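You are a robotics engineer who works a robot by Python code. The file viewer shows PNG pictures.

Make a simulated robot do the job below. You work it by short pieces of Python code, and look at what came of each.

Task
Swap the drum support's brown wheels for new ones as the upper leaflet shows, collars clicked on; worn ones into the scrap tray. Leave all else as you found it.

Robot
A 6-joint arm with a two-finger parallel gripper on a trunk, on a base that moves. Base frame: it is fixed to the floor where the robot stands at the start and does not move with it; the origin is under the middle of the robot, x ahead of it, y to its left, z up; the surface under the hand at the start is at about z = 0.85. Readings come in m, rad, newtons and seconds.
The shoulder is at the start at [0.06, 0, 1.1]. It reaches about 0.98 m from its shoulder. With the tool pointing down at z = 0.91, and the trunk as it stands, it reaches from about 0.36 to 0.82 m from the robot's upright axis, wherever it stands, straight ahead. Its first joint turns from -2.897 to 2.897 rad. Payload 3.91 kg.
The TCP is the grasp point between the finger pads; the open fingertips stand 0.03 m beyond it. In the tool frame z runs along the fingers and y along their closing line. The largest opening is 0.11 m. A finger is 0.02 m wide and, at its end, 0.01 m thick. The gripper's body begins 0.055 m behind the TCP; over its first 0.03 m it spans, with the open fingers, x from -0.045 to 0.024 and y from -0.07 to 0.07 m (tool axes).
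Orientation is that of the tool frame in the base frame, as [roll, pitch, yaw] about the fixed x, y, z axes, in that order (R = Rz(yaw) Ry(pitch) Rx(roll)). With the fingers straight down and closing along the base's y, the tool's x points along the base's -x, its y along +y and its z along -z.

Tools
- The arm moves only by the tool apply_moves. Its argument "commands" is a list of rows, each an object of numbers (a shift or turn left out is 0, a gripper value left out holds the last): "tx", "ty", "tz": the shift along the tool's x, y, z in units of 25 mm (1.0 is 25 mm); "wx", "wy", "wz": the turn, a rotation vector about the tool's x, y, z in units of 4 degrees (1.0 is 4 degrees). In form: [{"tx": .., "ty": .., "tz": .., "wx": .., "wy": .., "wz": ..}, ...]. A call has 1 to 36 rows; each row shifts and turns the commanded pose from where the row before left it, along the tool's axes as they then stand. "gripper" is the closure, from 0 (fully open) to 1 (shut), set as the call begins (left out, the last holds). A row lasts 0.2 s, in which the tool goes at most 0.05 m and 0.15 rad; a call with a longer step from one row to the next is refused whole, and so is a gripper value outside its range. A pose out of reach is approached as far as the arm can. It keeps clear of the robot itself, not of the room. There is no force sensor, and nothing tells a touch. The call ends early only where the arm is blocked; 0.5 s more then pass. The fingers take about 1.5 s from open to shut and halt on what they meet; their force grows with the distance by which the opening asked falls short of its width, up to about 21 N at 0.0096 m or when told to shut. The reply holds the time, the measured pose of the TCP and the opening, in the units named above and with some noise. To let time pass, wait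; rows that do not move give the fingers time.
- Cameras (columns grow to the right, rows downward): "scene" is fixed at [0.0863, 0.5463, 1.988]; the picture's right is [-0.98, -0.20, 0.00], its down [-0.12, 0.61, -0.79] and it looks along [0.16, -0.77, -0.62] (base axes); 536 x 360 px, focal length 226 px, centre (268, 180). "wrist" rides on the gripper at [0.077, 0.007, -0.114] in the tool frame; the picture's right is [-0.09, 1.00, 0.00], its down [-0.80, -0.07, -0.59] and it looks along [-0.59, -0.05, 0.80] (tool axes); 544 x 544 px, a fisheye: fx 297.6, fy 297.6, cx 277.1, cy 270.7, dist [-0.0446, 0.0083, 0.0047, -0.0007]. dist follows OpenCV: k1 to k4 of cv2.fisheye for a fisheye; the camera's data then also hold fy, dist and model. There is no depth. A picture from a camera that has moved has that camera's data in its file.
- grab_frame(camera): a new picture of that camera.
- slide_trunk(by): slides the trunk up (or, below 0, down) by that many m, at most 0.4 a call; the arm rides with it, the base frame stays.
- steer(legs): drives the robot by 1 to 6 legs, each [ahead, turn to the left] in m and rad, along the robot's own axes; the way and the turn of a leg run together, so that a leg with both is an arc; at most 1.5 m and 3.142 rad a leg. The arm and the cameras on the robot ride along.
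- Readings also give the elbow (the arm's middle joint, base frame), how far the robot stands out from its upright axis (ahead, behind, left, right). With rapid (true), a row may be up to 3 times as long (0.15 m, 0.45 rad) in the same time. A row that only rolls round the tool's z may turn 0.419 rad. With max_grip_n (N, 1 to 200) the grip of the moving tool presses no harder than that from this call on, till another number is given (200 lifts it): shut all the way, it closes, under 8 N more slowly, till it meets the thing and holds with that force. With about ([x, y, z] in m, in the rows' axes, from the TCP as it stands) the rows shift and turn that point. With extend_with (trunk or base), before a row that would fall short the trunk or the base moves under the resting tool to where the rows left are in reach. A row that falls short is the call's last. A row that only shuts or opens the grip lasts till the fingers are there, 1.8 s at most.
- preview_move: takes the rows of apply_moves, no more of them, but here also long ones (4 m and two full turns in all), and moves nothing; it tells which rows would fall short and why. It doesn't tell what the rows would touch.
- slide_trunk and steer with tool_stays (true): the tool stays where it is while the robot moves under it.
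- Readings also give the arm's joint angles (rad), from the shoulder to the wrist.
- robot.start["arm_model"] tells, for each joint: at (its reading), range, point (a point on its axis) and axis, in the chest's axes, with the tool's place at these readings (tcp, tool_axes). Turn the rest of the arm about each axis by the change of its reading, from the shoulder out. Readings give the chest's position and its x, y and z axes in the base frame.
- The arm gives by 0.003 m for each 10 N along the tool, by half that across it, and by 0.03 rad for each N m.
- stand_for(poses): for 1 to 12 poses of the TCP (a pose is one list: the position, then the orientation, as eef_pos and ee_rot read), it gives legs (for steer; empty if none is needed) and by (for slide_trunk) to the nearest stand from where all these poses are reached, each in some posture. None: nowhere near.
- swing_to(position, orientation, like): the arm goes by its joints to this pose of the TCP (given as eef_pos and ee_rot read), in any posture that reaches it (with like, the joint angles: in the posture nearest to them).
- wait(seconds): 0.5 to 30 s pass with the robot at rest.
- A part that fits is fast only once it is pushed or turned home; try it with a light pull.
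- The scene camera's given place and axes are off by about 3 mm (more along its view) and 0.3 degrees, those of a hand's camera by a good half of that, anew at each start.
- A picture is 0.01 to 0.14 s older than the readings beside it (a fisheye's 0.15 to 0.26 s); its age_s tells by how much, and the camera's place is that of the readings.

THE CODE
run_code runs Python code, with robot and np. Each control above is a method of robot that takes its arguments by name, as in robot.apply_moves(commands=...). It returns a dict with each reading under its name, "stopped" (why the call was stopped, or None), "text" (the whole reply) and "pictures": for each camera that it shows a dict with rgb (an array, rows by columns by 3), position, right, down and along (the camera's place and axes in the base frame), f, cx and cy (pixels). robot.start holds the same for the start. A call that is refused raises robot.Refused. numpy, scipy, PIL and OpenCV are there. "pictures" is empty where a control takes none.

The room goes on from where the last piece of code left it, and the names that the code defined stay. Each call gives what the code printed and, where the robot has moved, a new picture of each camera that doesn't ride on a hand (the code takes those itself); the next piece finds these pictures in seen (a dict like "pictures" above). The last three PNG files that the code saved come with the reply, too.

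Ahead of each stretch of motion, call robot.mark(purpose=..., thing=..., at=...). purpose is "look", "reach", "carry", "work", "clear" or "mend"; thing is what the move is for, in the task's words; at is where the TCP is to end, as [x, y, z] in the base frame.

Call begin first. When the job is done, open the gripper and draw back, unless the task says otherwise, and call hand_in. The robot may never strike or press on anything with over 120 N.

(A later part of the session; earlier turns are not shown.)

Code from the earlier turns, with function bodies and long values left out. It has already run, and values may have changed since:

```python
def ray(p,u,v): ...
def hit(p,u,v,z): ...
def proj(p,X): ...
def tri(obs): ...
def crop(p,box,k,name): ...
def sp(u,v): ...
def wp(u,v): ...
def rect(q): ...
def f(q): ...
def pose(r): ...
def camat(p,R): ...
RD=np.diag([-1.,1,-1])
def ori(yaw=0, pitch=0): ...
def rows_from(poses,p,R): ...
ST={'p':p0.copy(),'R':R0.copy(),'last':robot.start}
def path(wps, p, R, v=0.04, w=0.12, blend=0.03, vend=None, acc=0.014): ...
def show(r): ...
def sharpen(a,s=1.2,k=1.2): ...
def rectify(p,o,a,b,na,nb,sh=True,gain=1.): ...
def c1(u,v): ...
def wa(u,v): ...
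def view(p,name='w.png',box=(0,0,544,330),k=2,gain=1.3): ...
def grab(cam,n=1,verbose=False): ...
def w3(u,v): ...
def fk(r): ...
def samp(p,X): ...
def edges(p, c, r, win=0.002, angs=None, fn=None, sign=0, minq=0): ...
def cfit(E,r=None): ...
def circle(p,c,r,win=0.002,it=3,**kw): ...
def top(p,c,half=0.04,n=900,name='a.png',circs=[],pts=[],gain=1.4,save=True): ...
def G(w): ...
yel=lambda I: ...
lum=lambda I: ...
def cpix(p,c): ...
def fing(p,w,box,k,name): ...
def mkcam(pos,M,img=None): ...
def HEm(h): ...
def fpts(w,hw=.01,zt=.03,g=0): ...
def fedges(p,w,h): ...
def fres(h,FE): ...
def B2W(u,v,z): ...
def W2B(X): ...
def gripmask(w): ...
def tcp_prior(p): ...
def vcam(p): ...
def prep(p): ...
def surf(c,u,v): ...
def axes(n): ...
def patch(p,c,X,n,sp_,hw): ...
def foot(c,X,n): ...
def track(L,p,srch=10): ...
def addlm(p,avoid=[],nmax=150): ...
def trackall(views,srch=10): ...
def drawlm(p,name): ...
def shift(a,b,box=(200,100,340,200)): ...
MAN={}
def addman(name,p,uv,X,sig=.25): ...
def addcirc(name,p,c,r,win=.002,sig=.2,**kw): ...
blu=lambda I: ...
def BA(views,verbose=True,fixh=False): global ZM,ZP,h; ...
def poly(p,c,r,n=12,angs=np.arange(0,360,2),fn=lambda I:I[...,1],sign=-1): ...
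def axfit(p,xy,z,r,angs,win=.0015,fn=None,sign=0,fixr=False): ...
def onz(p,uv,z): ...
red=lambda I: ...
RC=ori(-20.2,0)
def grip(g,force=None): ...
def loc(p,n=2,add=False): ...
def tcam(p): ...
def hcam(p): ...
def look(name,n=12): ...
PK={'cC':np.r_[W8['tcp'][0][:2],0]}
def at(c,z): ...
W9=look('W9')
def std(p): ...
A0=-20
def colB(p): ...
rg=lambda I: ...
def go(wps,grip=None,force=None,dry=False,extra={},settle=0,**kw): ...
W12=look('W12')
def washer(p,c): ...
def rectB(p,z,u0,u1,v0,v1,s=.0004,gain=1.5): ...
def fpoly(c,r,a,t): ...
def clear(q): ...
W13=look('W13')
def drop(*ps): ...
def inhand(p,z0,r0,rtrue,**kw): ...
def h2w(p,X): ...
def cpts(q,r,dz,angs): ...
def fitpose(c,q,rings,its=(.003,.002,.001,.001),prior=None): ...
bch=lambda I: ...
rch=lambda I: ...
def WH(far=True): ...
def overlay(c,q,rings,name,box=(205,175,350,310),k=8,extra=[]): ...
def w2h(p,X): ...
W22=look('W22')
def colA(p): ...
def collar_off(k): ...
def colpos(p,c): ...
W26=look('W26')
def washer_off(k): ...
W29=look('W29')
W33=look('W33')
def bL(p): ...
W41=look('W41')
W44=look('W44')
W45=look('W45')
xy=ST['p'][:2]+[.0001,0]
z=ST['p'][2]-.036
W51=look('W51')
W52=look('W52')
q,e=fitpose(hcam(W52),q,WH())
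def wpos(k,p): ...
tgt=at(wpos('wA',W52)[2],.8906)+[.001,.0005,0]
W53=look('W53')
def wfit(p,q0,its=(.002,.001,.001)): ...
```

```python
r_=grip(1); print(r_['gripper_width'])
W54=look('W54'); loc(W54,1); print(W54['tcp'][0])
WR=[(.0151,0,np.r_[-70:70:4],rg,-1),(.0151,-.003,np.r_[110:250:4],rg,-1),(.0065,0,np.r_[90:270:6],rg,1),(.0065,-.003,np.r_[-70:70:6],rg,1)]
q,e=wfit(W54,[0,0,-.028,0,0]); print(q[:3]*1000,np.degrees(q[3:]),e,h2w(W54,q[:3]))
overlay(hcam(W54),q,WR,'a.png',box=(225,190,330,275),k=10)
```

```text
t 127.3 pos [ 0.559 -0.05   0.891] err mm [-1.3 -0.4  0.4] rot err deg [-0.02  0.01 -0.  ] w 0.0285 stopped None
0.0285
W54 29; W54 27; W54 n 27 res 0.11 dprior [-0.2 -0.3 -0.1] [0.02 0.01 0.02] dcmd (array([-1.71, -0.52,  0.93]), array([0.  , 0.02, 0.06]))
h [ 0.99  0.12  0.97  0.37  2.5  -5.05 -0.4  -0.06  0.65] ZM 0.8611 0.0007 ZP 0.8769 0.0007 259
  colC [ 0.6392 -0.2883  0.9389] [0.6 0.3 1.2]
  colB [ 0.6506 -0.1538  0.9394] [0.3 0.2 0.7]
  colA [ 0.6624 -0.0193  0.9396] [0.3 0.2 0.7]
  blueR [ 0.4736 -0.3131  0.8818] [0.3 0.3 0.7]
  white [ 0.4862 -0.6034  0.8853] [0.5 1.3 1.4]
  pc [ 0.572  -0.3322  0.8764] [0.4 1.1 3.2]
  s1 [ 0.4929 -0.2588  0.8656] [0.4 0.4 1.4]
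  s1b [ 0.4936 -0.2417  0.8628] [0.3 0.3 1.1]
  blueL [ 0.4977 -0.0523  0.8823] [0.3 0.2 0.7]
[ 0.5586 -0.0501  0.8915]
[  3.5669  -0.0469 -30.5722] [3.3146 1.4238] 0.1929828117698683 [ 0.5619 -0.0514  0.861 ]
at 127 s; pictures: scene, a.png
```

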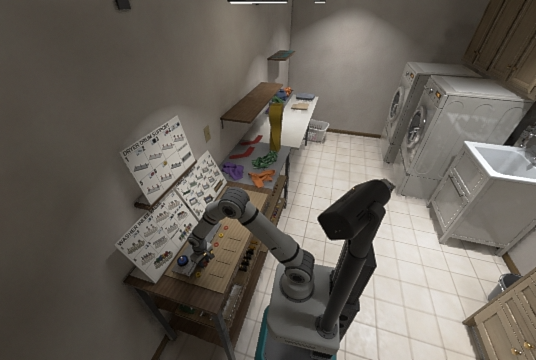

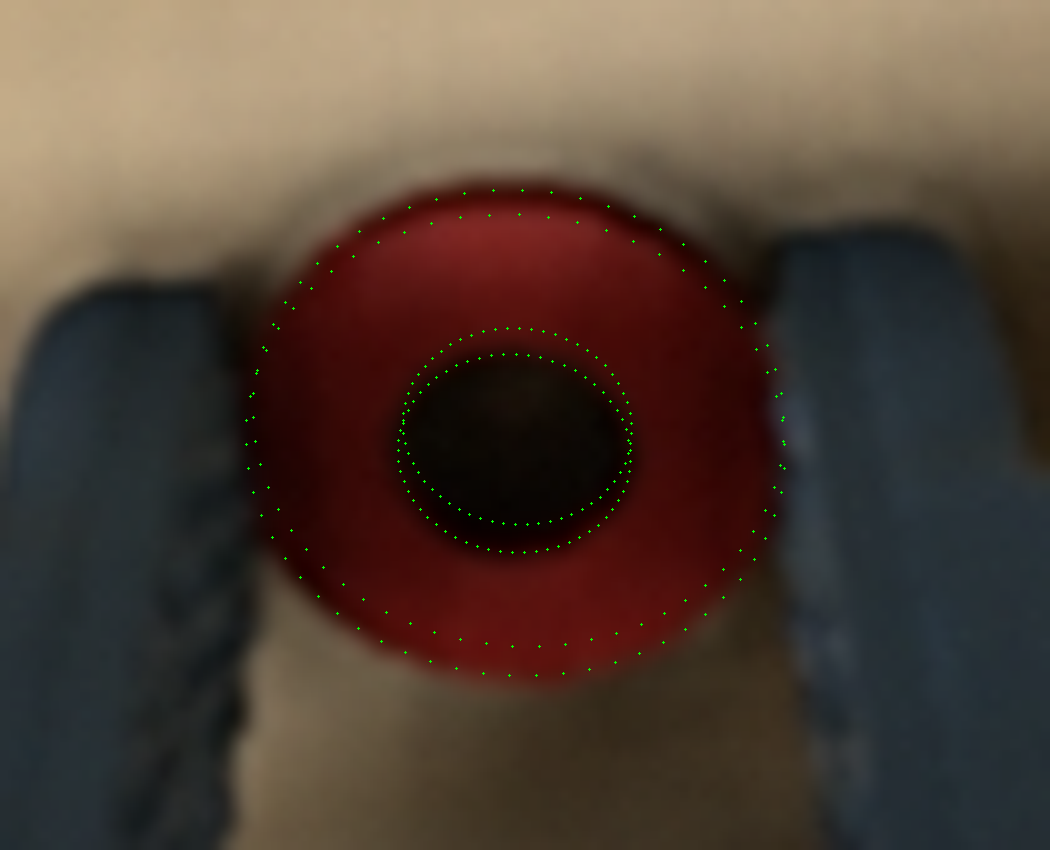

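```python
def whand(p,z):
    c=hcam(p); a=circle(c,(0.001,0,z),.0065,.0015,fn=rch,sign=1); b=circle(c,(0.001,0,z-.0012),.0152,.0015,fn=rg,sign=-1)
    print('hole',np.round(a[0]*1000,2),round(a[1]*1000,2),round(a[2],2),'rim',np.round(b[0]*1000,2),round(b[1]*1000,2),round(b[2],2)); return b[0]+[0,0,.0012]
zh=.8637-W54['tcp'][0][2]; ih=whand(W54,zh)
DC={'A':np.array([-.0013,-.0003,0]),'B':np.array([-.0008,-.0002,0]),'C':np.array([-.0006,-.0002,0])}
BIAS=np.array([.0003,-.0001,0])
NM={'A':'left','B':'middle','C':'right'}
def washer_over(k,ih):
    tgt=at(MAN['col'+k]['X'],.9325-ih[2])-RC@RD@np.r_[ih[:2],0]-DC[k]+BIAS
    robot.mark(purpose='carry',thing=NM[k]+' washer onto its axle',at=at(tgt,.9525).tolist())
    go([(at(ST['p'],.985),RC,.03),(at(tgt,.995),RC,.03),(at(tgt,.976),RC,.015),(tgt,RC,.006)],acc=.012,blend=.03,settle=2)
washer_over('A',ih)
W55=look('W55'); loc(W55,1); ih=whand(W55,zh); print(h2w(W55,ih),MAN['colA']['X'])
def ring(p,c,r): return w2h(p,cpts(np.r_[c,0,0],r,0,np.r_[0:360:10])[0])
ax=MAN['colA']['X']
overlay(hcam(W55),np.r_[ih,0,0],[(.0151,0),(.0065,0)],'a.png',box=(225,180,330,275),k=10,extra=[ring(W55,at(ax,.9395),.0035),ring(W55,at(ax,.938),.0047)])
```

```text
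hole [  1.91   0.03 -27.83] 6.52 0.08 rim [  1.83   0.28 -29.03] 15.22 0.15
t 130.6 pos [ 0.6601 -0.0199  0.9593] err mm [-2.1 -1.2 -1. ] rot err deg [ 0.02  0.12 -0.  ] w 0.0284 stopped None
W55 48; W55 48; W55 n 48 res 0.07 dprior [0.7 0.4 1. ] [ 0.02 -0.05 -0.06] dcmd (array([-1.72, -0.04,  0.55]), array([0.01, 0.07, 0.05]))
h [ 1.01  0.13  1.    0.46  2.35 -5.09 -0.4  -0.05  0.65] ZM 0.861 0.0007 ZP 0.8769 0.0007 259
  colC [ 0.6391 -0.2883  0.9389] [0.6 0.3 1.2]
  colB [ 0.6505 -0.1538  0.9394] [0.3 0.2 0.7]
  colA [ 0.6623 -0.0193  0.9396] [0.3 0.2 0.7]
  blueR [ 0.4736 -0.3131  0.8818] [0.3 0.3 0.7]
  white [ 0.4862 -0.6034  0.8854] [0.5 1.3 1.4]
  pc [ 0.572  -0.3322  0.8764] [0.4 1.1 3.2]
  s1 [ 0.4929 -0.2588  0.8656] [0.4 0.4 1.4]
  s1b [ 0.4936 -0.2417  0.8628] [0.3 0.3 1.1]
  blueL [ 0.4977 -0.0524  0.8823] [0.3 0.2 0.7]
hole [  3.31  -0.01 -27.83] 7.77 0.28 rim [  1.6    0.55 -29.03] 16.03 0.44
[ 0.6621 -0.0188  0.9331] [ 0.6623 -0.0193  0.9396]
at 131 s; pictures: scene, a.png
```

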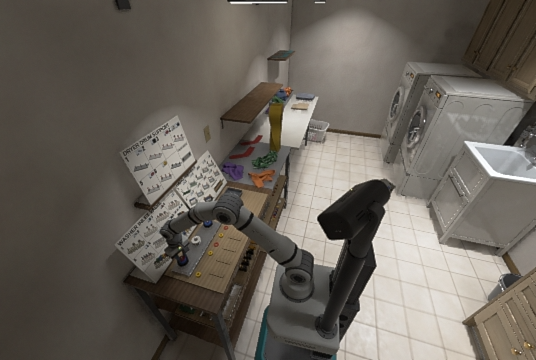

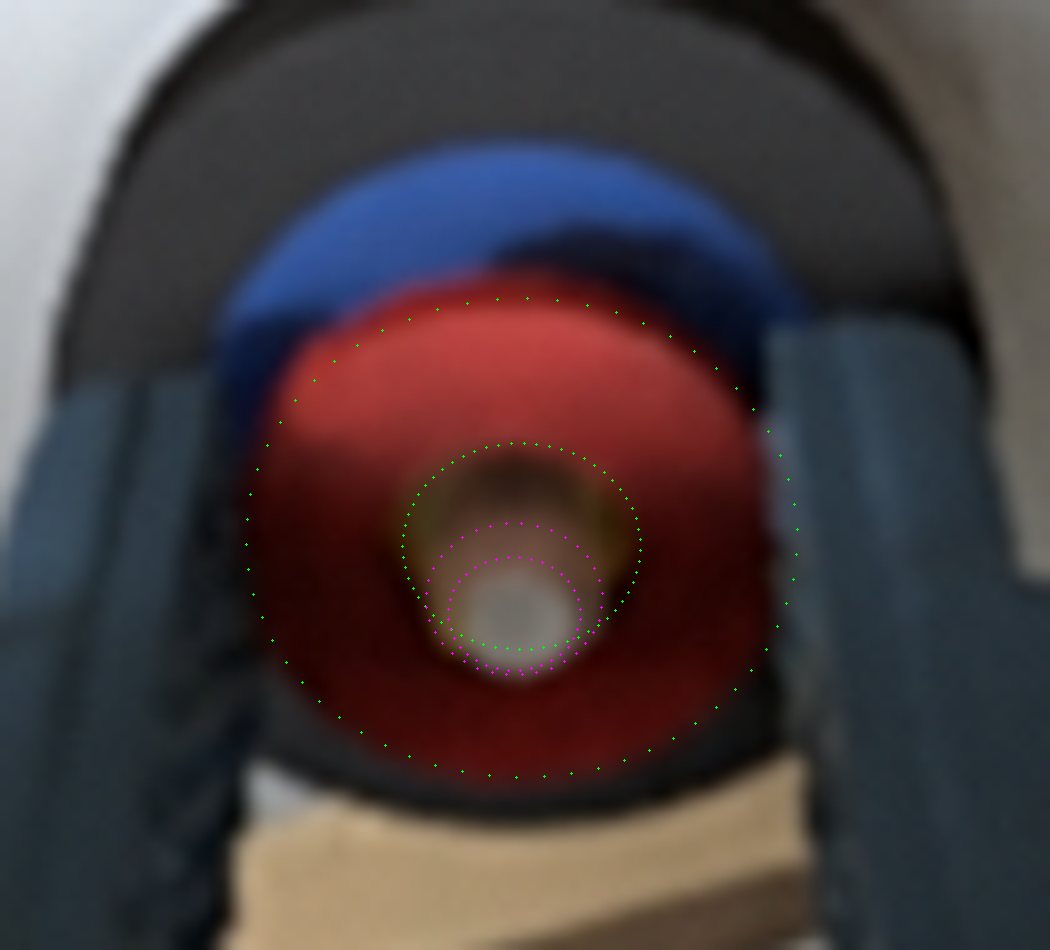

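```python
def washer_down(k,p,ih):
    Xw=h2w(p,np.r_[ih[0],0,ih[2]]); d=(MAN['col'+k]['X']+BIAS-Xw); dz=.9247-Xw[2]; print('corr',d[:2]*1000,dz*1000)
    tgt=ST['p']+np.r_[d[:2],dz]
    robot.mark(purpose='work',thing=NM[k]+' washer onto its axle',at=tgt.tolist())
    go([(at(tgt,ST['p'][2]-.002),RC,.004),(tgt,RC,.004)],acc=.006,blend=.001)
washer_down('A',W55,np.array([.00185,0,zh]))
W56=look('W56',6); drop(W56); view(W56,'b.png',(225,180,330,275),8,1.9)
robot.mark(purpose='clear',thing='left washer',at=at(ST['p'],.99).tolist())
grip(G(.046))
W57=look('W57'); loc(W57,1)
def wcheck(k,p):
    ax=MAN['col'+k]['X']
    print('far',axfit(p,ax[:2],.924,.0152,np.r_[-60:60:3]+A0,.0015,fn=rg,sign=-1,fixr=True),'near',axfit(p,ax[:2],.922,.0152,np.r_[120:240:3]+A0,.0015,fn=rg,sign=-1,fixr=True),'hole',axfit(p,ax[:2],.924,.0065,np.r_[120:240:3]+A0,.001,fn=rg,sign=1,fixr=True))
wcheck('A',W57); wcheck('A',W41); wcheck('B',W26); wcheck('C',W9)
view(W57,'a.png',(200,170,350,285),8,1.7)
```

```text
corr [ 0.4668 -0.0268] -8.350387668972449
t 131.5 pos [ 0.6619 -0.0198  0.9535] err mm [-0.8 -1.   1.5] rot err deg [ 0.02  0.12 -0.  ] w 0.0284 stopped None
t 132.1 pos [ 0.6619 -0.0198  0.9532] err mm [-0.8 -1.   1.2] rot err deg [-0.02  0.01 -0.  ] w 0.0462 stopped None
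W57 40; W57 39; W57 n 39 res 0.06 dprior [-0.4  0.3 -0.2] [-0.01 -0.   -0.03] dcmd (array([-1.49, -0.09,  0.83]), array([-0.01,  0.04,  0.07]))
h [ 1.01  0.14  0.99  0.46  2.33 -5.02 -0.4  -0.06  0.65] ZM 0.8611 0.0007 ZP 0.8769 0.0007 259
  colC [ 0.6391 -0.2883  0.939 ] [0.6 0.3 1.2]
  colB [ 0.6505 -0.1539  0.9394] [0.3 0.2 0.7]
  colA [ 0.6623 -0.0194  0.9396] [0.3 0.2 0.7]
  blueR [ 0.4736 -0.3131  0.8819] [0.3 0.3 0.7]
  white [ 0.4862 -0.6034  0.8854] [0.5 1.3 1.4]
  pc [ 0.572  -0.3322  0.8764] [0.4 1.1 3.2]
  s1 [ 0.4929 -0.2588  0.8656] [0.4 0.4 1.4]
  s1b [ 0.4936 -0.2417  0.8628] [0.3 0.3 1.1]
  blueL [ 0.4977 -0.0524  0.8823] [0.3 0.2 0.7]
far (np.float64(0.9264), np.float64(15.2), 40, np.float64(0.3)) near (np.float64(0.923), np.float64(15.2), 40, np.float64(0.15)) hole (np.float64(0.9265), np.float64(6.5), 40, np.float64(0.08))
far (np.float64(0.9255), np.float64(15.2), 40, np.float64(0.15)) near (np.float64(0.9243), np.float64(15.2), 40, np.float64(0.22)) hole (np.float64(0.9266), np.float64(6.5), 40, np.float64(0.11))
far (np.float64(0.9251), np.float64(15.2), 40, np.float64(0.15)) near (np.float64(0.9242), np.float64(15.2), 40, np.float64(0.15)) hole (np.float64(0.9266), np.float64(6.5), 40, np.float64(0.16))
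far (np.float64(0.9249), np.float64(15.2), 40, np.float64(0.22)) near (np.float64(0.9237), np.float64(15.2), 40, np.float64(0.07)) hole (np.float64(0.9255), np.float64(6.5), 40, np.float64(0.1))
at 132 s; pictures: scene, b.png, a.png
```

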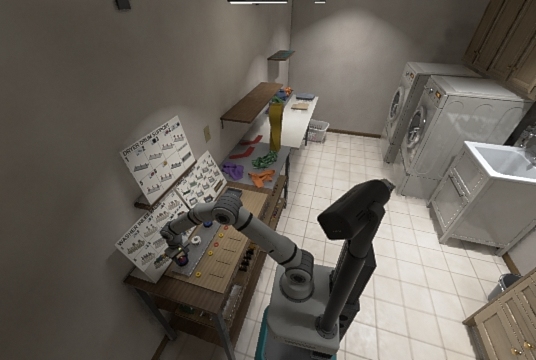

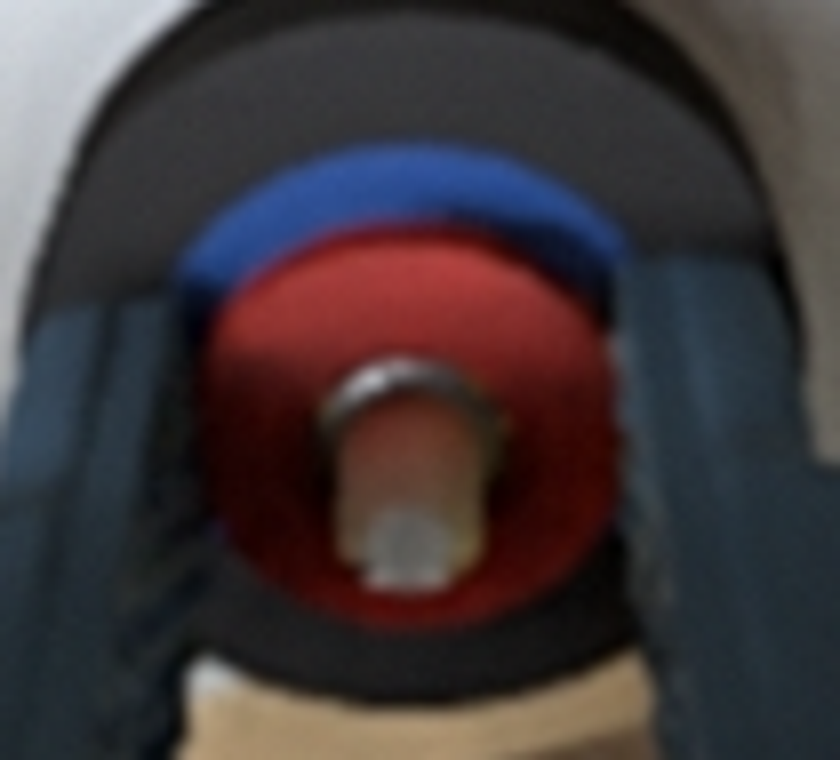

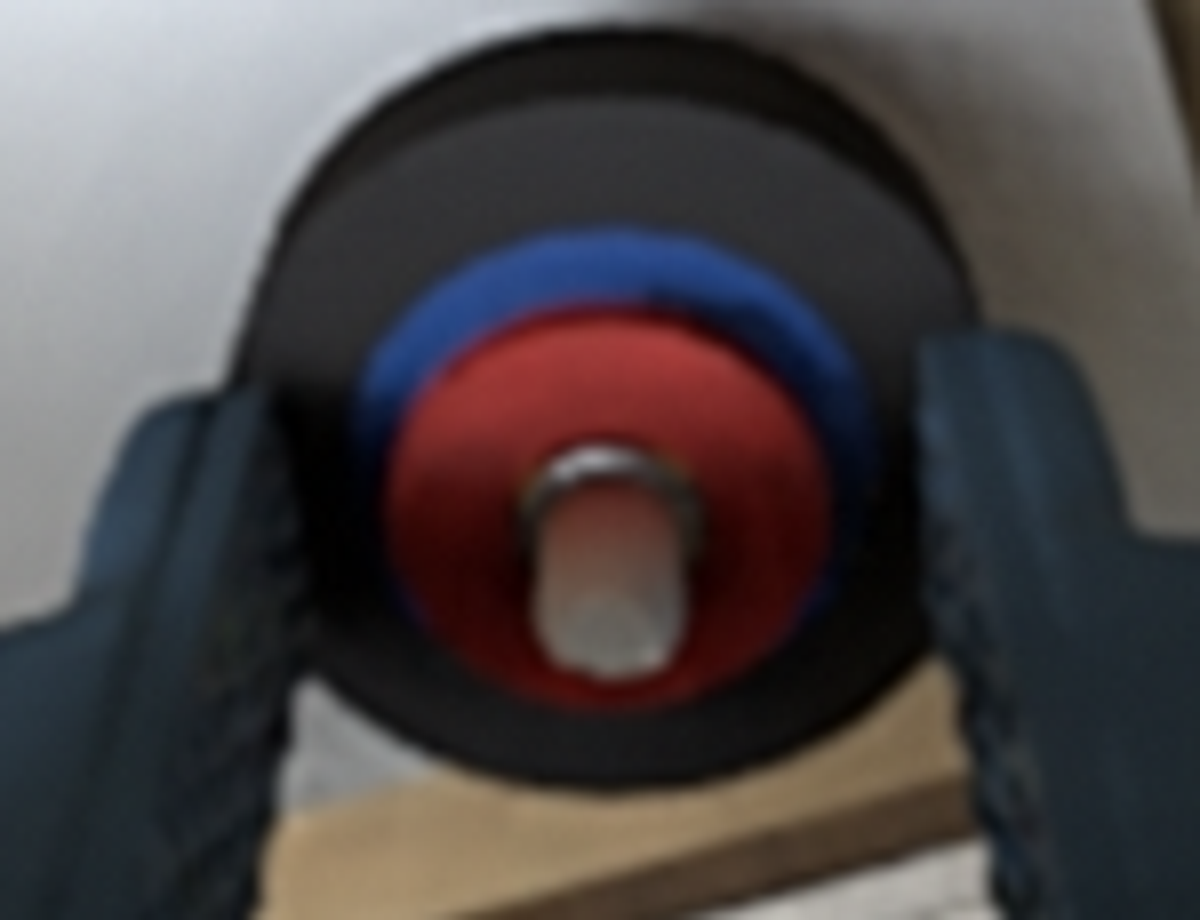

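```python
def washer_pick(k,src,z,name):
    tgt=at(wpos('w'+k,src)[2],z)-DC[k]+[.0005,0,0]
    robot.mark(purpose='reach',thing=NM[k]+' washer',at=tgt.tolist())
    go([(at(ST['p'],.975),RC,.018),(at(ST['p'],.998),RC,.025),(at(tgt,.975),RC,.04),(at(tgt,.905),RC,.028),(tgt,RC,.007)],acc=.012,blend=.025)
    r_=grip(1); p=look(name); loc(p,1); print(p['tcp'][0]); return p
W58=washer_pick('B',W33,.8912,'W58')
zh=.8637-W58['tcp'][0][2]; ih=whand(W58,zh)
view(W58,'a.png',(200,170,350,285),7,1.7)
```

```text
t 135.2 pos [ 0.5485 -0.1828  0.892 ] err mm [-0.4 -1.6  0.8] rot err deg [ 0.03 -0.01  0.17] w 0.0461 stopped None
t 136.2 pos [ 0.5478 -0.1816  0.8923] err mm [-1.1 -0.4  1.1] rot err deg [-0.03  0.01  0.17] w 0.0283 stopped None
W58 22; W58 28; W58 n 28 res 0.22 dprior [-0.1  0.3 -0.5] [ 0.02 -0.02  0.05] dcmd (array([-1.  , -0.47,  0.23]), array([-0.  , -0.01,  0.21]))
h [ 0.97  0.12  0.97  0.42  2.66 -5.14 -0.39 -0.06  0.65] ZM 0.8611 0.0007 ZP 0.8769 0.0007 265
  colC [ 0.6391 -0.2882  0.939 ] [0.6 0.3 1.2]
  colB [ 0.6505 -0.1539  0.9394] [0.3 0.2 0.7]
  colA [ 0.6623 -0.0194  0.9396] [0.3 0.2 0.7]
  blueR [ 0.4736 -0.3131  0.8819] [0.3 0.3 0.7]
  white [ 0.4862 -0.6039  0.8848] [0.5 1.3 1.4]
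  pc [ 0.572  -0.3322  0.8764] [0.4 1.1 3.2]
  s1 [ 0.4929 -0.2588  0.8657] [0.4 0.4 1.4]
  s1b [ 0.4936 -0.2417  0.8629] [0.3 0.3 1.1]
  blueL [ 0.4978 -0.0525  0.8824] [0.3 0.2 0.7]
[ 0.5479 -0.1817  0.8914]
hole [ -0.07  -0.04 -27.73] 6.54 0.07 rim [ -0.12   0.03 -28.93] 15.27 0.14
at 136 s; pictures: scene, a.png
```

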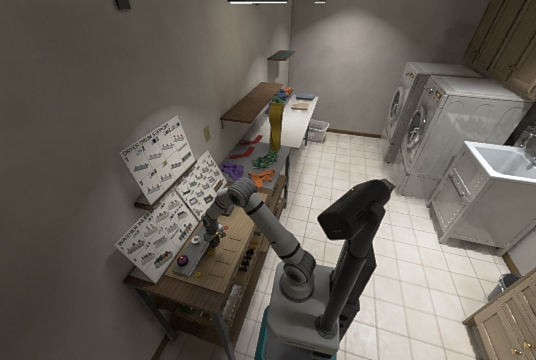

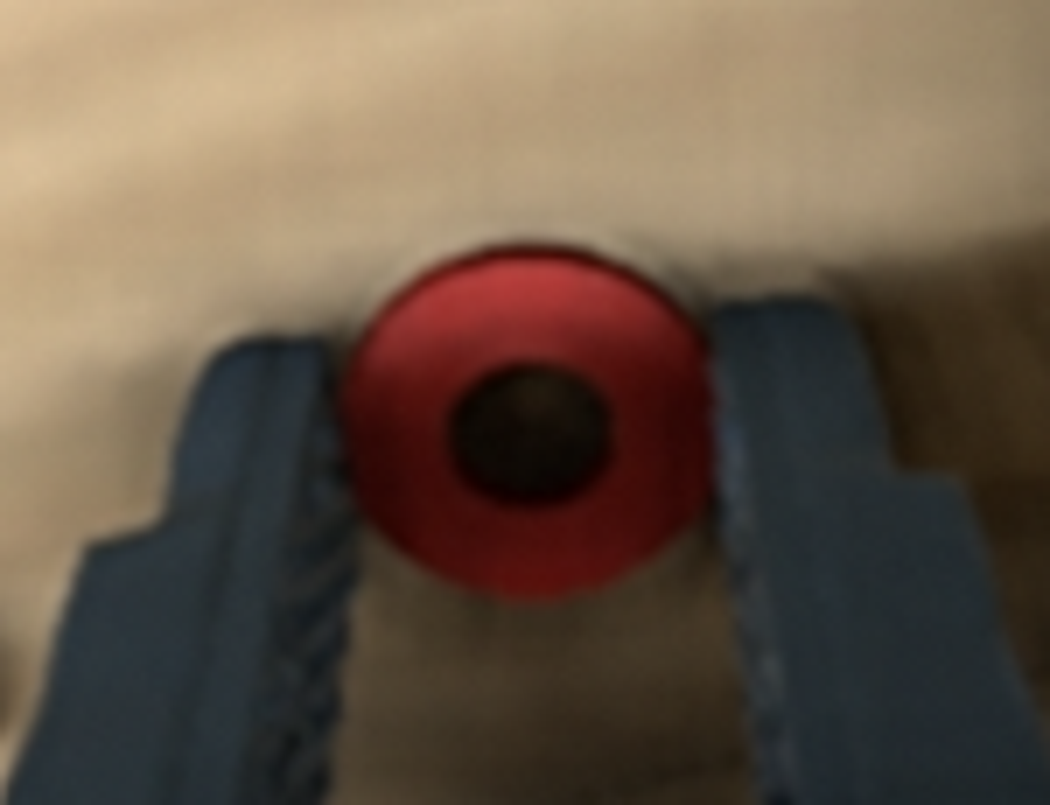

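```python
ih=np.array([ih[0],0,zh])
washer_over('B',ih)
W59=look('W59'); loc(W59,1); whand(W59,zh); print(h2w(W59,ih),MAN['colB']['X'])
ax=MAN['colB']['X']
overlay(hcam(W59),np.r_[ih,0,0],[(.0151,0),(.0065,0)],'a.png',box=(225,180,330,275),k=10,extra=[ring(W59,at(ax,.9395),.0035),ring(W59,at(ax,.938),.0047)])
```

```text
t 139.4 pos [ 0.6517 -0.1542  0.9588] err mm [-0.  -0.4 -1.4] rot err deg [-0.07  0.09  0.17] w 0.0283 stopped None
W59 74; W59 79; W59 n 79 res 0.1 dprior [-0.7  0.6  0.9] [ 0.04  0.02 -0.05] dcmd (array([-0.96,  0.2 ,  0.18]), array([0.03, 0.06, 0.16]))
h [ 0.95  0.12  0.95  0.38  2.84 -5.12 -0.39 -0.06  0.65] ZM 0.8611 0.0007 ZP 0.8769 0.0006 266
  colC [ 0.6392 -0.2883  0.939 ] [0.6 0.3 1.2]
  colB [ 0.6505 -0.1539  0.9394] [0.3 0.2 0.7]
  colA [ 0.6623 -0.0194  0.9396] [0.3 0.2 0.7]
  blueR [ 0.4737 -0.3131  0.8819] [0.3 0.3 0.7]
  white [ 0.4862 -0.604   0.8847] [0.5 1.3 1.4]
  pc [ 0.572  -0.3322  0.8764] [0.4 1.1 3.2]
  s1 [ 0.4929 -0.2588  0.8657] [0.4 0.4 1.4]
  s1b [ 0.4936 -0.2417  0.8629] [0.3 0.3 1.1]
  blueL [ 0.4978 -0.0525  0.8824] [0.3 0.2 0.7]
hole [  0.5    0.   -27.73] 7.07 0.22 rim [ -0.71   0.1  -28.93] 15.06 0.22
[ 0.6506 -0.1535  0.9327] [ 0.6505 -0.1539  0.9394]
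at 139 s; pictures: scene, a.png
```

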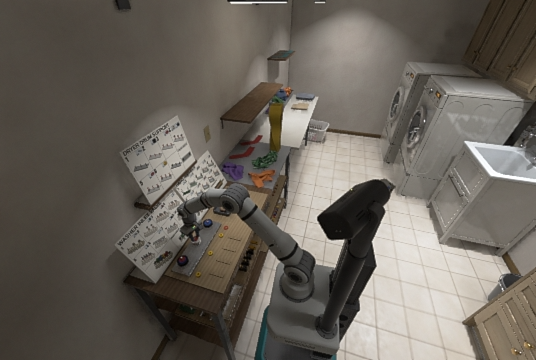

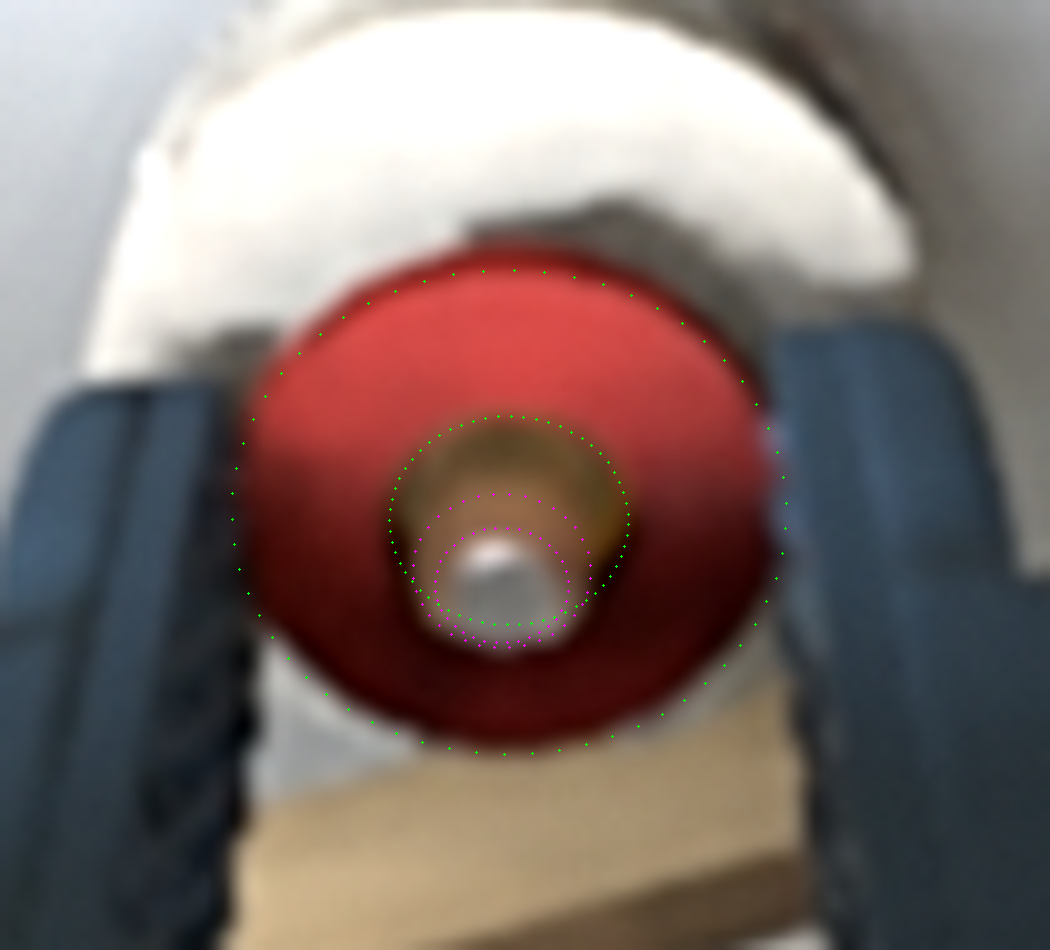

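```python
washer_down('B',W59,ih)
robot.mark(purpose='clear',thing='middle washer',at=at(ST['p'],.99).tolist())
grip(G(.046))
W60=look('W60'); loc(W60,1); wcheck('B',W60)
view(W60,'a.png',(200,170,350,285),8,1.4)
```

```text
corr [ 0.2089 -0.4402] -7.976724072329966
t 140.1 pos [ 0.6521 -0.1541  0.954 ] err mm [0.2 0.1 1.7] rot err deg [0.05 0.04 0.17] w 0.0283 stopped None
t 140.9 pos [ 0.6504 -0.1543  0.9521] err mm [-1.5 -0.1 -0.2] rot err deg [0.05 0.04 0.17] w 0.0462 stopped None
W60 69; W60 65; W60 n 65 res 0.08 dprior [ 0.3  0.1 -0.6] [ 0.02  0.02 -0.01] dcmd (array([-0.75, -0.13, -0.67]), array([ 0.08, -0.  ,  0.18]))
h [ 0.95  0.11  0.96  0.34  2.8  -5.12 -0.4  -0.06  0.65] ZM 0.8611 0.0007 ZP 0.8769 0.0006 267
  colC [ 0.6392 -0.2883  0.939 ] [0.6 0.3 1.2]
  colB [ 0.6505 -0.1539  0.9394] [0.3 0.2 0.7]
  colA [ 0.6623 -0.0194  0.9396] [0.3 0.2 0.7]
  blueR [ 0.4737 -0.3131  0.8819] [0.3 0.3 0.7]
  white [ 0.4862 -0.604   0.8847] [0.5 1.3 1.4]
  pc [ 0.572  -0.3322  0.8765] [0.4 1.1 3.2]
  s1 [ 0.4929 -0.2588  0.8657] [0.4 0.4 1.4]
  s1b [ 0.4936 -0.2417  0.8629] [0.3 0.3 1.1]
  blueL [ 0.4978 -0.0525  0.8824] [0.3 0.2 0.7]
far (np.float64(0.9239), np.float64(15.2), 40, np.float64(0.15)) near (np.float64(0.9245), np.float64(15.2), 40, np.float64(0.08)) hole (np.float64(0.9265), np.float64(6.5), 40, np.float64(0.1))
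at 141 s; pictures: scene, a.png
```

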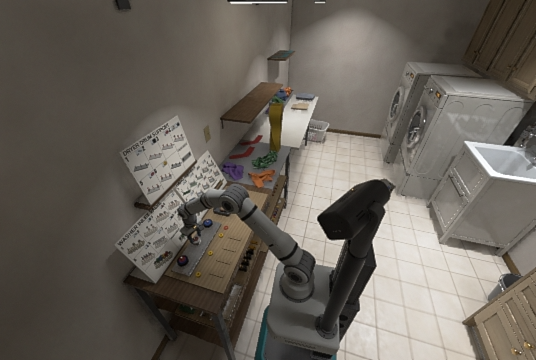

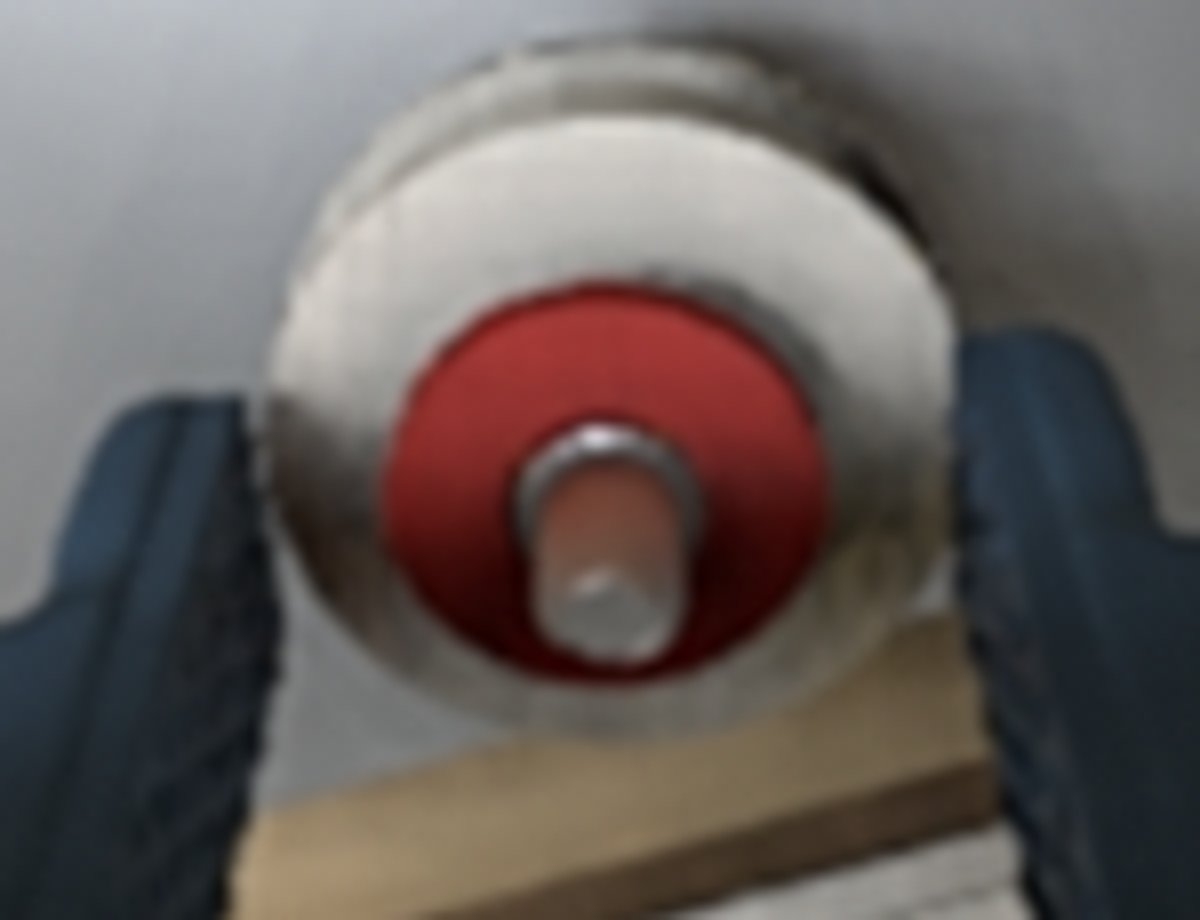

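```python
W61=washer_pick('C',W22,.8912,'W61')
assert .027<W61['read']['gripper_width']<.031
zh=.8637-W61['tcp'][0][2]; ih=whand(W61,zh); ih=np.array([ih[0],0,zh])
view(W61,'b.png',(200,170,350,285),6,1.7)
assert abs(ih[0])<.004 and -.0292<zh<-.0262
washer_over('C',ih)
W62=look('W62'); loc(W62,1); whand(W62,zh); print(h2w(W62,ih),MAN['colC']['X'])
ax=MAN['colC']['X']
overlay(hcam(W62),np.r_[ih,0,0],[(.0151,0),(.0065,0)],'a.png',box=(225,180,330,275),k=10,extra=[ring(W62,at(ax,.9395),.0035),ring(W62,at(ax,.938),.0047)])
```

```text
t 144.0 pos [ 0.5352 -0.3123  0.8917] err mm [-1.6  1.   0.5] rot err deg [-0.11 -0.02  0.17] w 0.0462 stopped None
t 145.0 pos [ 0.5352 -0.3122  0.8917] err mm [-1.6  1.1  0.5] rot err deg [-0.11 -0.02  0.17] w 0.0281 stopped None
W61 31; W61 31; W61 n 31 res 0.32 dprior [ 0.6 -0.3 -0.6] [ 0.   -0.02  0.  ] dcmd (array([-1.2 ,  0.19, -0.01]), array([-0.06, -0.08,  0.24]))
h [ 0.92  0.14  0.94  0.46  2.99 -5.01 -0.39 -0.06  0.65] ZM 0.8612 0.0007 ZP 0.877 0.0006 277
  colC [ 0.6391 -0.2882  0.939 ] [0.6 0.3 1.2]
  colB [ 0.6505 -0.1539  0.9394] [0.3 0.2 0.7]
  colA [ 0.6623 -0.0194  0.9396] [0.3 0.2 0.7]
  blueR [ 0.4736 -0.3131  0.8819] [0.3 0.3 0.7]
  white [ 0.4862 -0.6039  0.8848] [0.5 1.3 1.4]
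  pc [ 0.5719 -0.3322  0.8765] [0.4 1.1 3.2]
  s1 [ 0.4929 -0.2588  0.8657] [0.4 0.4 1.4]
  s1b [ 0.4936 -0.2417  0.863 ] [0.3 0.3 1.1]
  blueL [ 0.4978 -0.0524  0.8825] [0.3 0.2 0.7]
[ 0.5356 -0.3131  0.8912]
hole [  0.87  -0.1  -27.49] 6.52 0.07 rim [  0.72   0.12 -28.69] 15.21 0.15
t 148.1 pos [ 0.6377 -0.2885  0.9601] err mm [-1.7 -0.6  0.1] rot err deg [-0.11 -0.02  0.17] w 0.0281 stopped None
W62 51; W62 54; W62 n 54 res 0.07 dprior [ 0.2 -0.2 -1. ] [ 0.01  0.02 -0.06] dcmd (array([-1.21, -1.22, -0.6 ]), array([-0.05, -0.07,  0.21]))
h [ 0.92  0.15  0.96  0.53  2.98 -4.97 -0.39 -0.06  0.65] ZM 0.8612 0.0007 ZP 0.877 0.0006 281
  colC [ 0.6391 -0.2882  0.939 ] [0.6 0.3 1.2]
  colB [ 0.6505 -0.1539  0.9395] [0.3 0.2 0.7]
  colA [ 0.6623 -0.0194  0.9396] [0.3 0.2 0.7]
  blueR [ 0.4736 -0.3131  0.882 ] [0.3 0.3 0.7]
  white [ 0.4862 -0.6039  0.8848] [0.5 1.3 1.4]
  pc [ 0.5719 -0.3322  0.8766] [0.4 1.1 3.2]
  s1 [ 0.4929 -0.2588  0.8657] [0.4 0.4 1.4]
  s1b [ 0.4936 -0.2417  0.863 ] [0.3 0.3 1.1]
  blueL [ 0.4978 -0.0524  0.8825] [0.3 0.2 0.7]
hole [  1.47   0.1  -27.49] 7.02 0.23 rim [  1.07  -0.02 -28.69] 16.27 0.39
[ 0.6389 -0.2894  0.9319] [ 0.6391 -0.2882  0.939 ]
at 148 s; pictures: scene, b.png, a.png
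```

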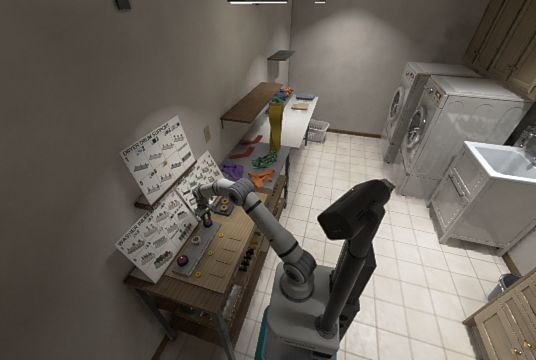

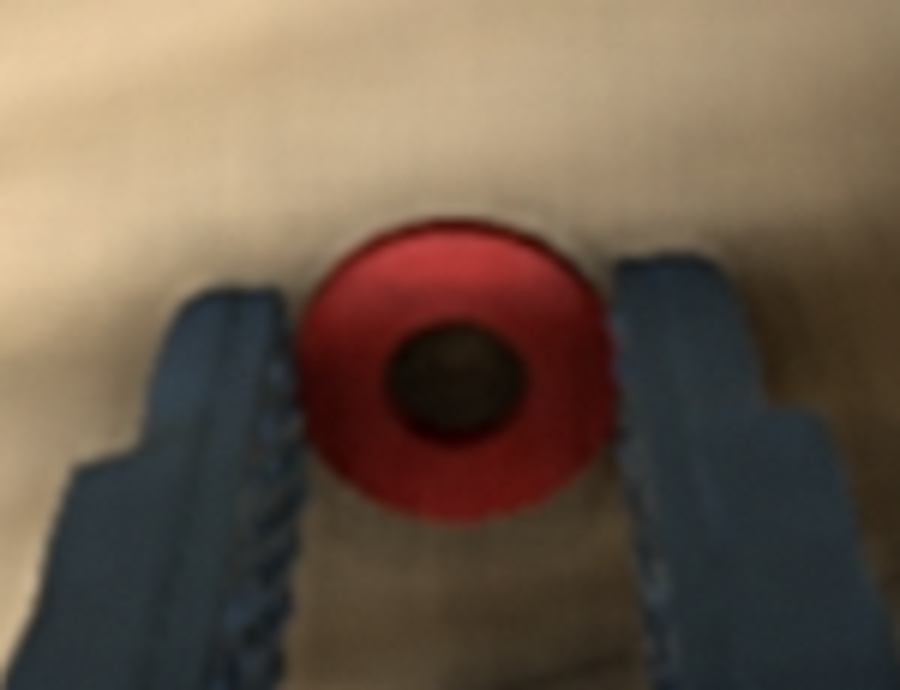

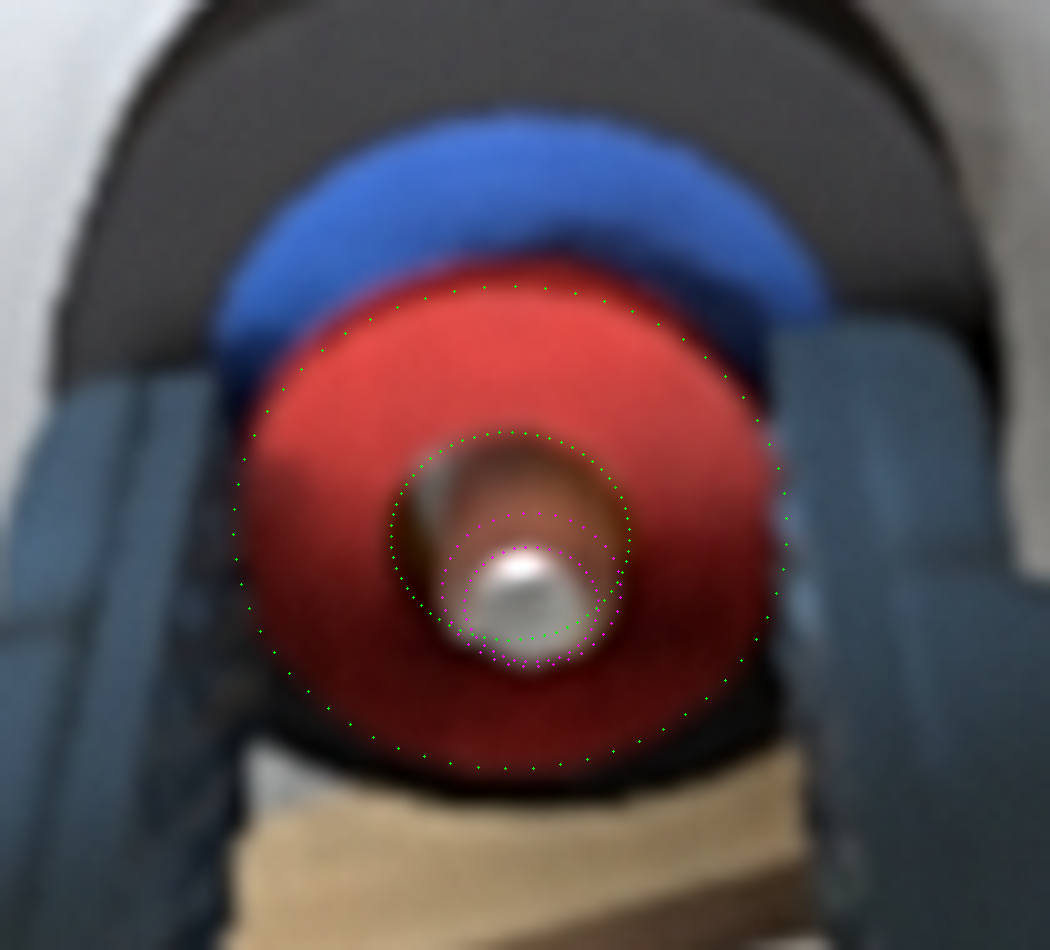

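```python
washer_down('C',W62,ih)
robot.mark(purpose='clear',thing='right washer',at=at(ST['p'],.99).tolist())
grip(G(.044))
W63=look('W63'); loc(W63,1); wcheck('C',W63)
view(W63,'a.png',(200,170,350,285),8,1.5)
for k,p in (('cC',W63),('cB',W60),('cA',W57)):
    c=circle(vcam(p),at(PK[k],.8732),.0129,.002,fn=yel,sign=-1); hh=circle(vcam(p),at(PK[k],.8732),.0048,.002,fn=rch,sign=1); print(k,c[:3],hh[:3],poly(p,c[0],c[1],fn=yel))
view(W63)
```

```text
corr [0.5819 1.0374] -7.204993389491876
t 148.9 pos [ 0.6392 -0.2878  0.9585] err mm [-0.7 -0.9  5.7] rot err deg [-0.03 -0.17  0.11] w 0.0281 stopped None
t 149.7 pos [ 0.639  -0.288   0.9521] err mm [-0.9 -1.1 -0.7] rot err deg [ 0.34 -0.    0.23] w 0.0444 stopped None
W63 40; W63 41; W63 n 41 res 0.08 dprior [ 0.7  0.1 -1.4] [-0.01  0.04  0.  ] dcmd (array([-0.44, -1.07, -1.28]), array([0.31, 0.01, 0.21]))
h [ 0.94  0.17  0.97  0.61  2.82 -4.89 -0.4  -0.06  0.65] ZM 0.8613 0.0007 ZP 0.877 0.0006 281
  colC [ 0.6391 -0.2883  0.9391] [0.6 0.3 1.2]
  colB [ 0.6505 -0.1539  0.9395] [0.3 0.2 0.7]
  colA [ 0.6623 -0.0194  0.9397] [0.3 0.2 0.7]
  blueR [ 0.4736 -0.3131  0.882 ] [0.3 0.3 0.7]
  white [ 0.4861 -0.6039  0.8849] [0.5 1.3 1.4]
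  pc [ 0.5719 -0.3322  0.8767] [0.4 1.1 3.2]
  s1 [ 0.4928 -0.2588  0.8658] [0.4 0.4 1.4]
  s1b [ 0.4936 -0.2417  0.863 ] [0.3 0.3 1.1]
  blueL [ 0.4978 -0.0524  0.8825] [0.3 0.2 0.7]
far (np.float64(0.9282), np.float64(15.2), 40, np.float64(0.48)) near (np.float64(0.9284), np.float64(15.2), 40, np.float64(0.68)) hole (np.float64(0.925), np.float64(6.5), 36, np.float64(0.65))
cC (array([ 0.5424, -0.247 ,  0.8732]), np.float64(0.012904657890592327), np.float64(0.09316401518611514)) (array([ 0.5423, -0.247 ,  0.8732]), np.float64(0.004723672804728536), np.float64(0.00738740345676038)) ('vertex deg', np.float64(-5.417594436828378), 'amp', np.float64(0.11621562432307311), 'r', np.float64(12.906102335036772))
cB (array([ 0.5558, -0.1167,  0.8732]), np.float64(0.012927419032263243), np.float64(0.10161052778886581)) (array([ 0.5557, -0.1167,  0.8732]), np.float64(0.004687723075686255), np.float64(0.01928752881079224)) ('vertex deg', np.float64(-5.030165178551192), 'amp', np.float64(0.1139075025809691), 'r', np.float64(12.930307921152128))
cA (array([0.5669, 0.0155, 0.8732]), np.float64(0.012916573246449618), np.float64(0.09818924766361645)) (array([0.5668, 0.0155, 0.8732]), np.float64(0.004658656469442679), np.float64(0.016228344060164115)) ('vertex deg', np.float64(-4.684275232120874), 'amp', np.float64(0.10643366025356481), 'r', np.float64(12.91404546867184))
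at 150 s; pictures: scene, a.png, w.png
```

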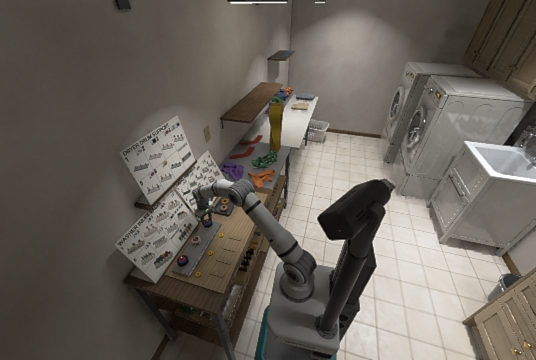

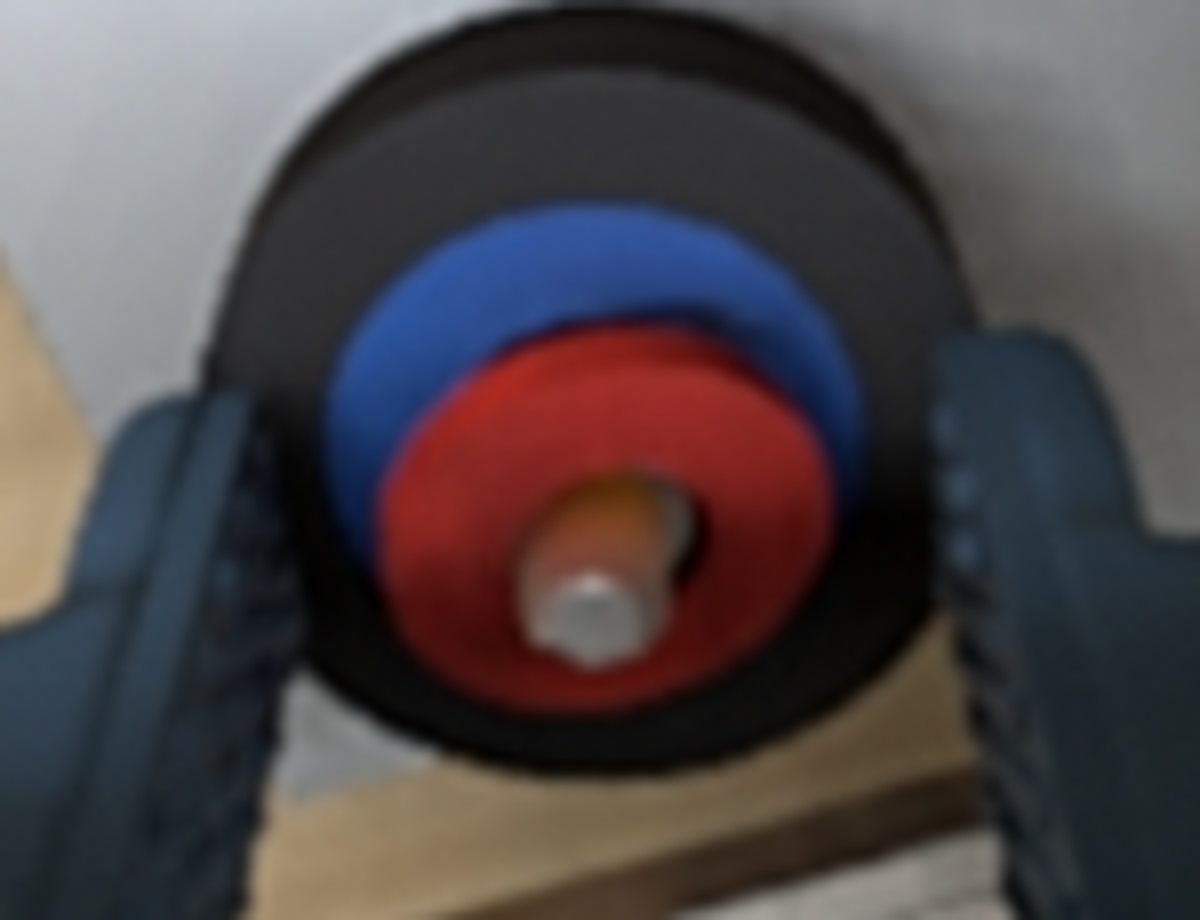

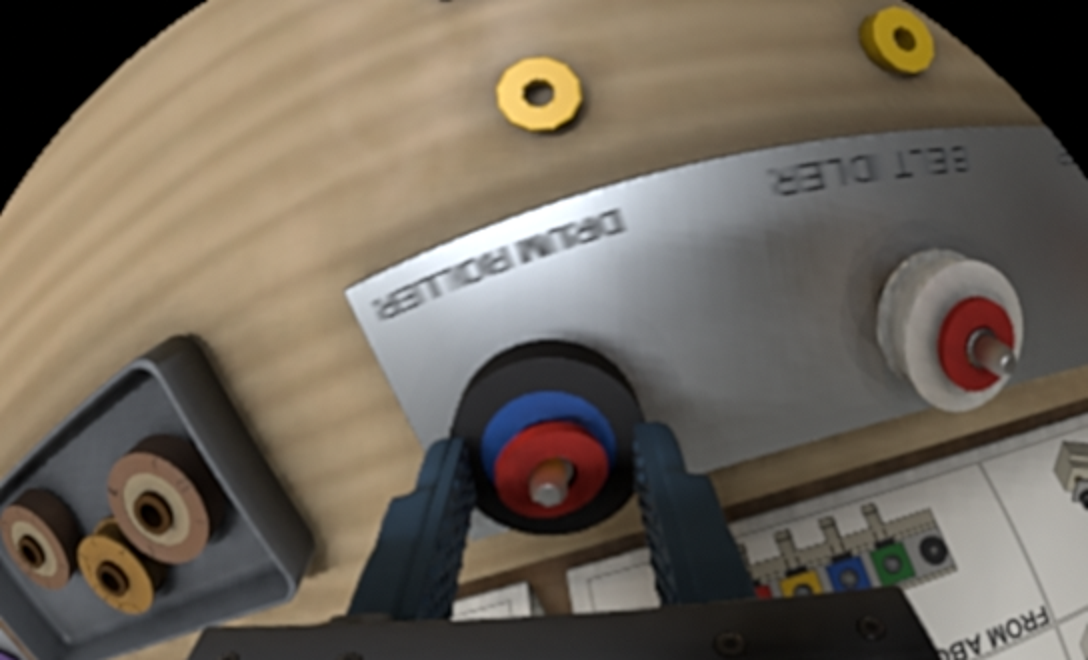

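```python
W64=look('W64'); loc(W64,1)
ax=MAN['colC']['X']; ah=w2h(W64,at(ax,.9275)); print('axle in hand',ah*1000)
WR=[(.0152,0,np.r_[-90:80:4],rg,-1),(.0152,-.003,np.r_[110:260:4],rg,-1),(.0065,0,np.r_[100:240:6],rg,1)]
best=None
for t in [(-.2,.2),(-.3,.1),(-.1,.3)]:
    q,e=fitpose(hcam(W64),[ah[0]+.0005,ah[1]+.001,ah[2],*t],WR,its=(.002,.0015,.001,.001)); print(q[:3]*1000,np.degrees(q[3:]),e)
    if best is None or e<best[1]: best=(q,e)
q=best[0]
overlay(hcam(W64),q,WR,'a.png',box=(225,185,330,280),k=10,extra=[ring(W64,at(ax,.9395),.0035),ring(W64,at(ax,.926),.006)])
```

```text
W64 40; W64 41; W64 n 41 res 0.07 dprior [ 0.7  0.1 -1.4] [-0.01  0.04  0.  ] dcmd (array([-0.47, -1.07, -1.2 ]), array([0.31, 0.01, 0.21]))
h [ 0.95  0.19  0.99  0.67  2.67 -4.81 -0.4  -0.06  0.64] ZM 0.8613 0.0007 ZP 0.877 0.0006 281
  colC [ 0.6391 -0.2883  0.9392] [0.6 0.3 1.2]
  colB [ 0.6505 -0.1539  0.9395] [0.3 0.2 0.7]
  colA [ 0.6623 -0.0194  0.9397] [0.3 0.2 0.7]
  blueR [ 0.4736 -0.3131  0.882 ] [0.3 0.3 0.7]
  white [ 0.4861 -0.6039  0.8849] [0.5 1.3 1.4]
  pc [ 0.5719 -0.3322  0.8768] [0.4 1.1 3.2]
  s1 [ 0.4928 -0.2588  0.8658] [0.4 0.4 1.4]
  s1b [ 0.4936 -0.2417  0.863 ] [0.3 0.3 1.1]
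  blueL [ 0.4978 -0.0524  0.8825] [0.3 0.2 0.7]
axle in hand [ -0.2016  -0.5667 -24.0845]
[ -3.7835   0.8221 -14.696 ] [-11.706   11.3875] 0.10807299727138425
[ -3.8453   0.8369 -14.6015] [-11.7496  11.447 ] 0.09431075687914812
[ -3.428    0.6741 -15.2989] [-10.7873  11.6202] 0.11020316181188476
at 150 s; pictures: a.png
```

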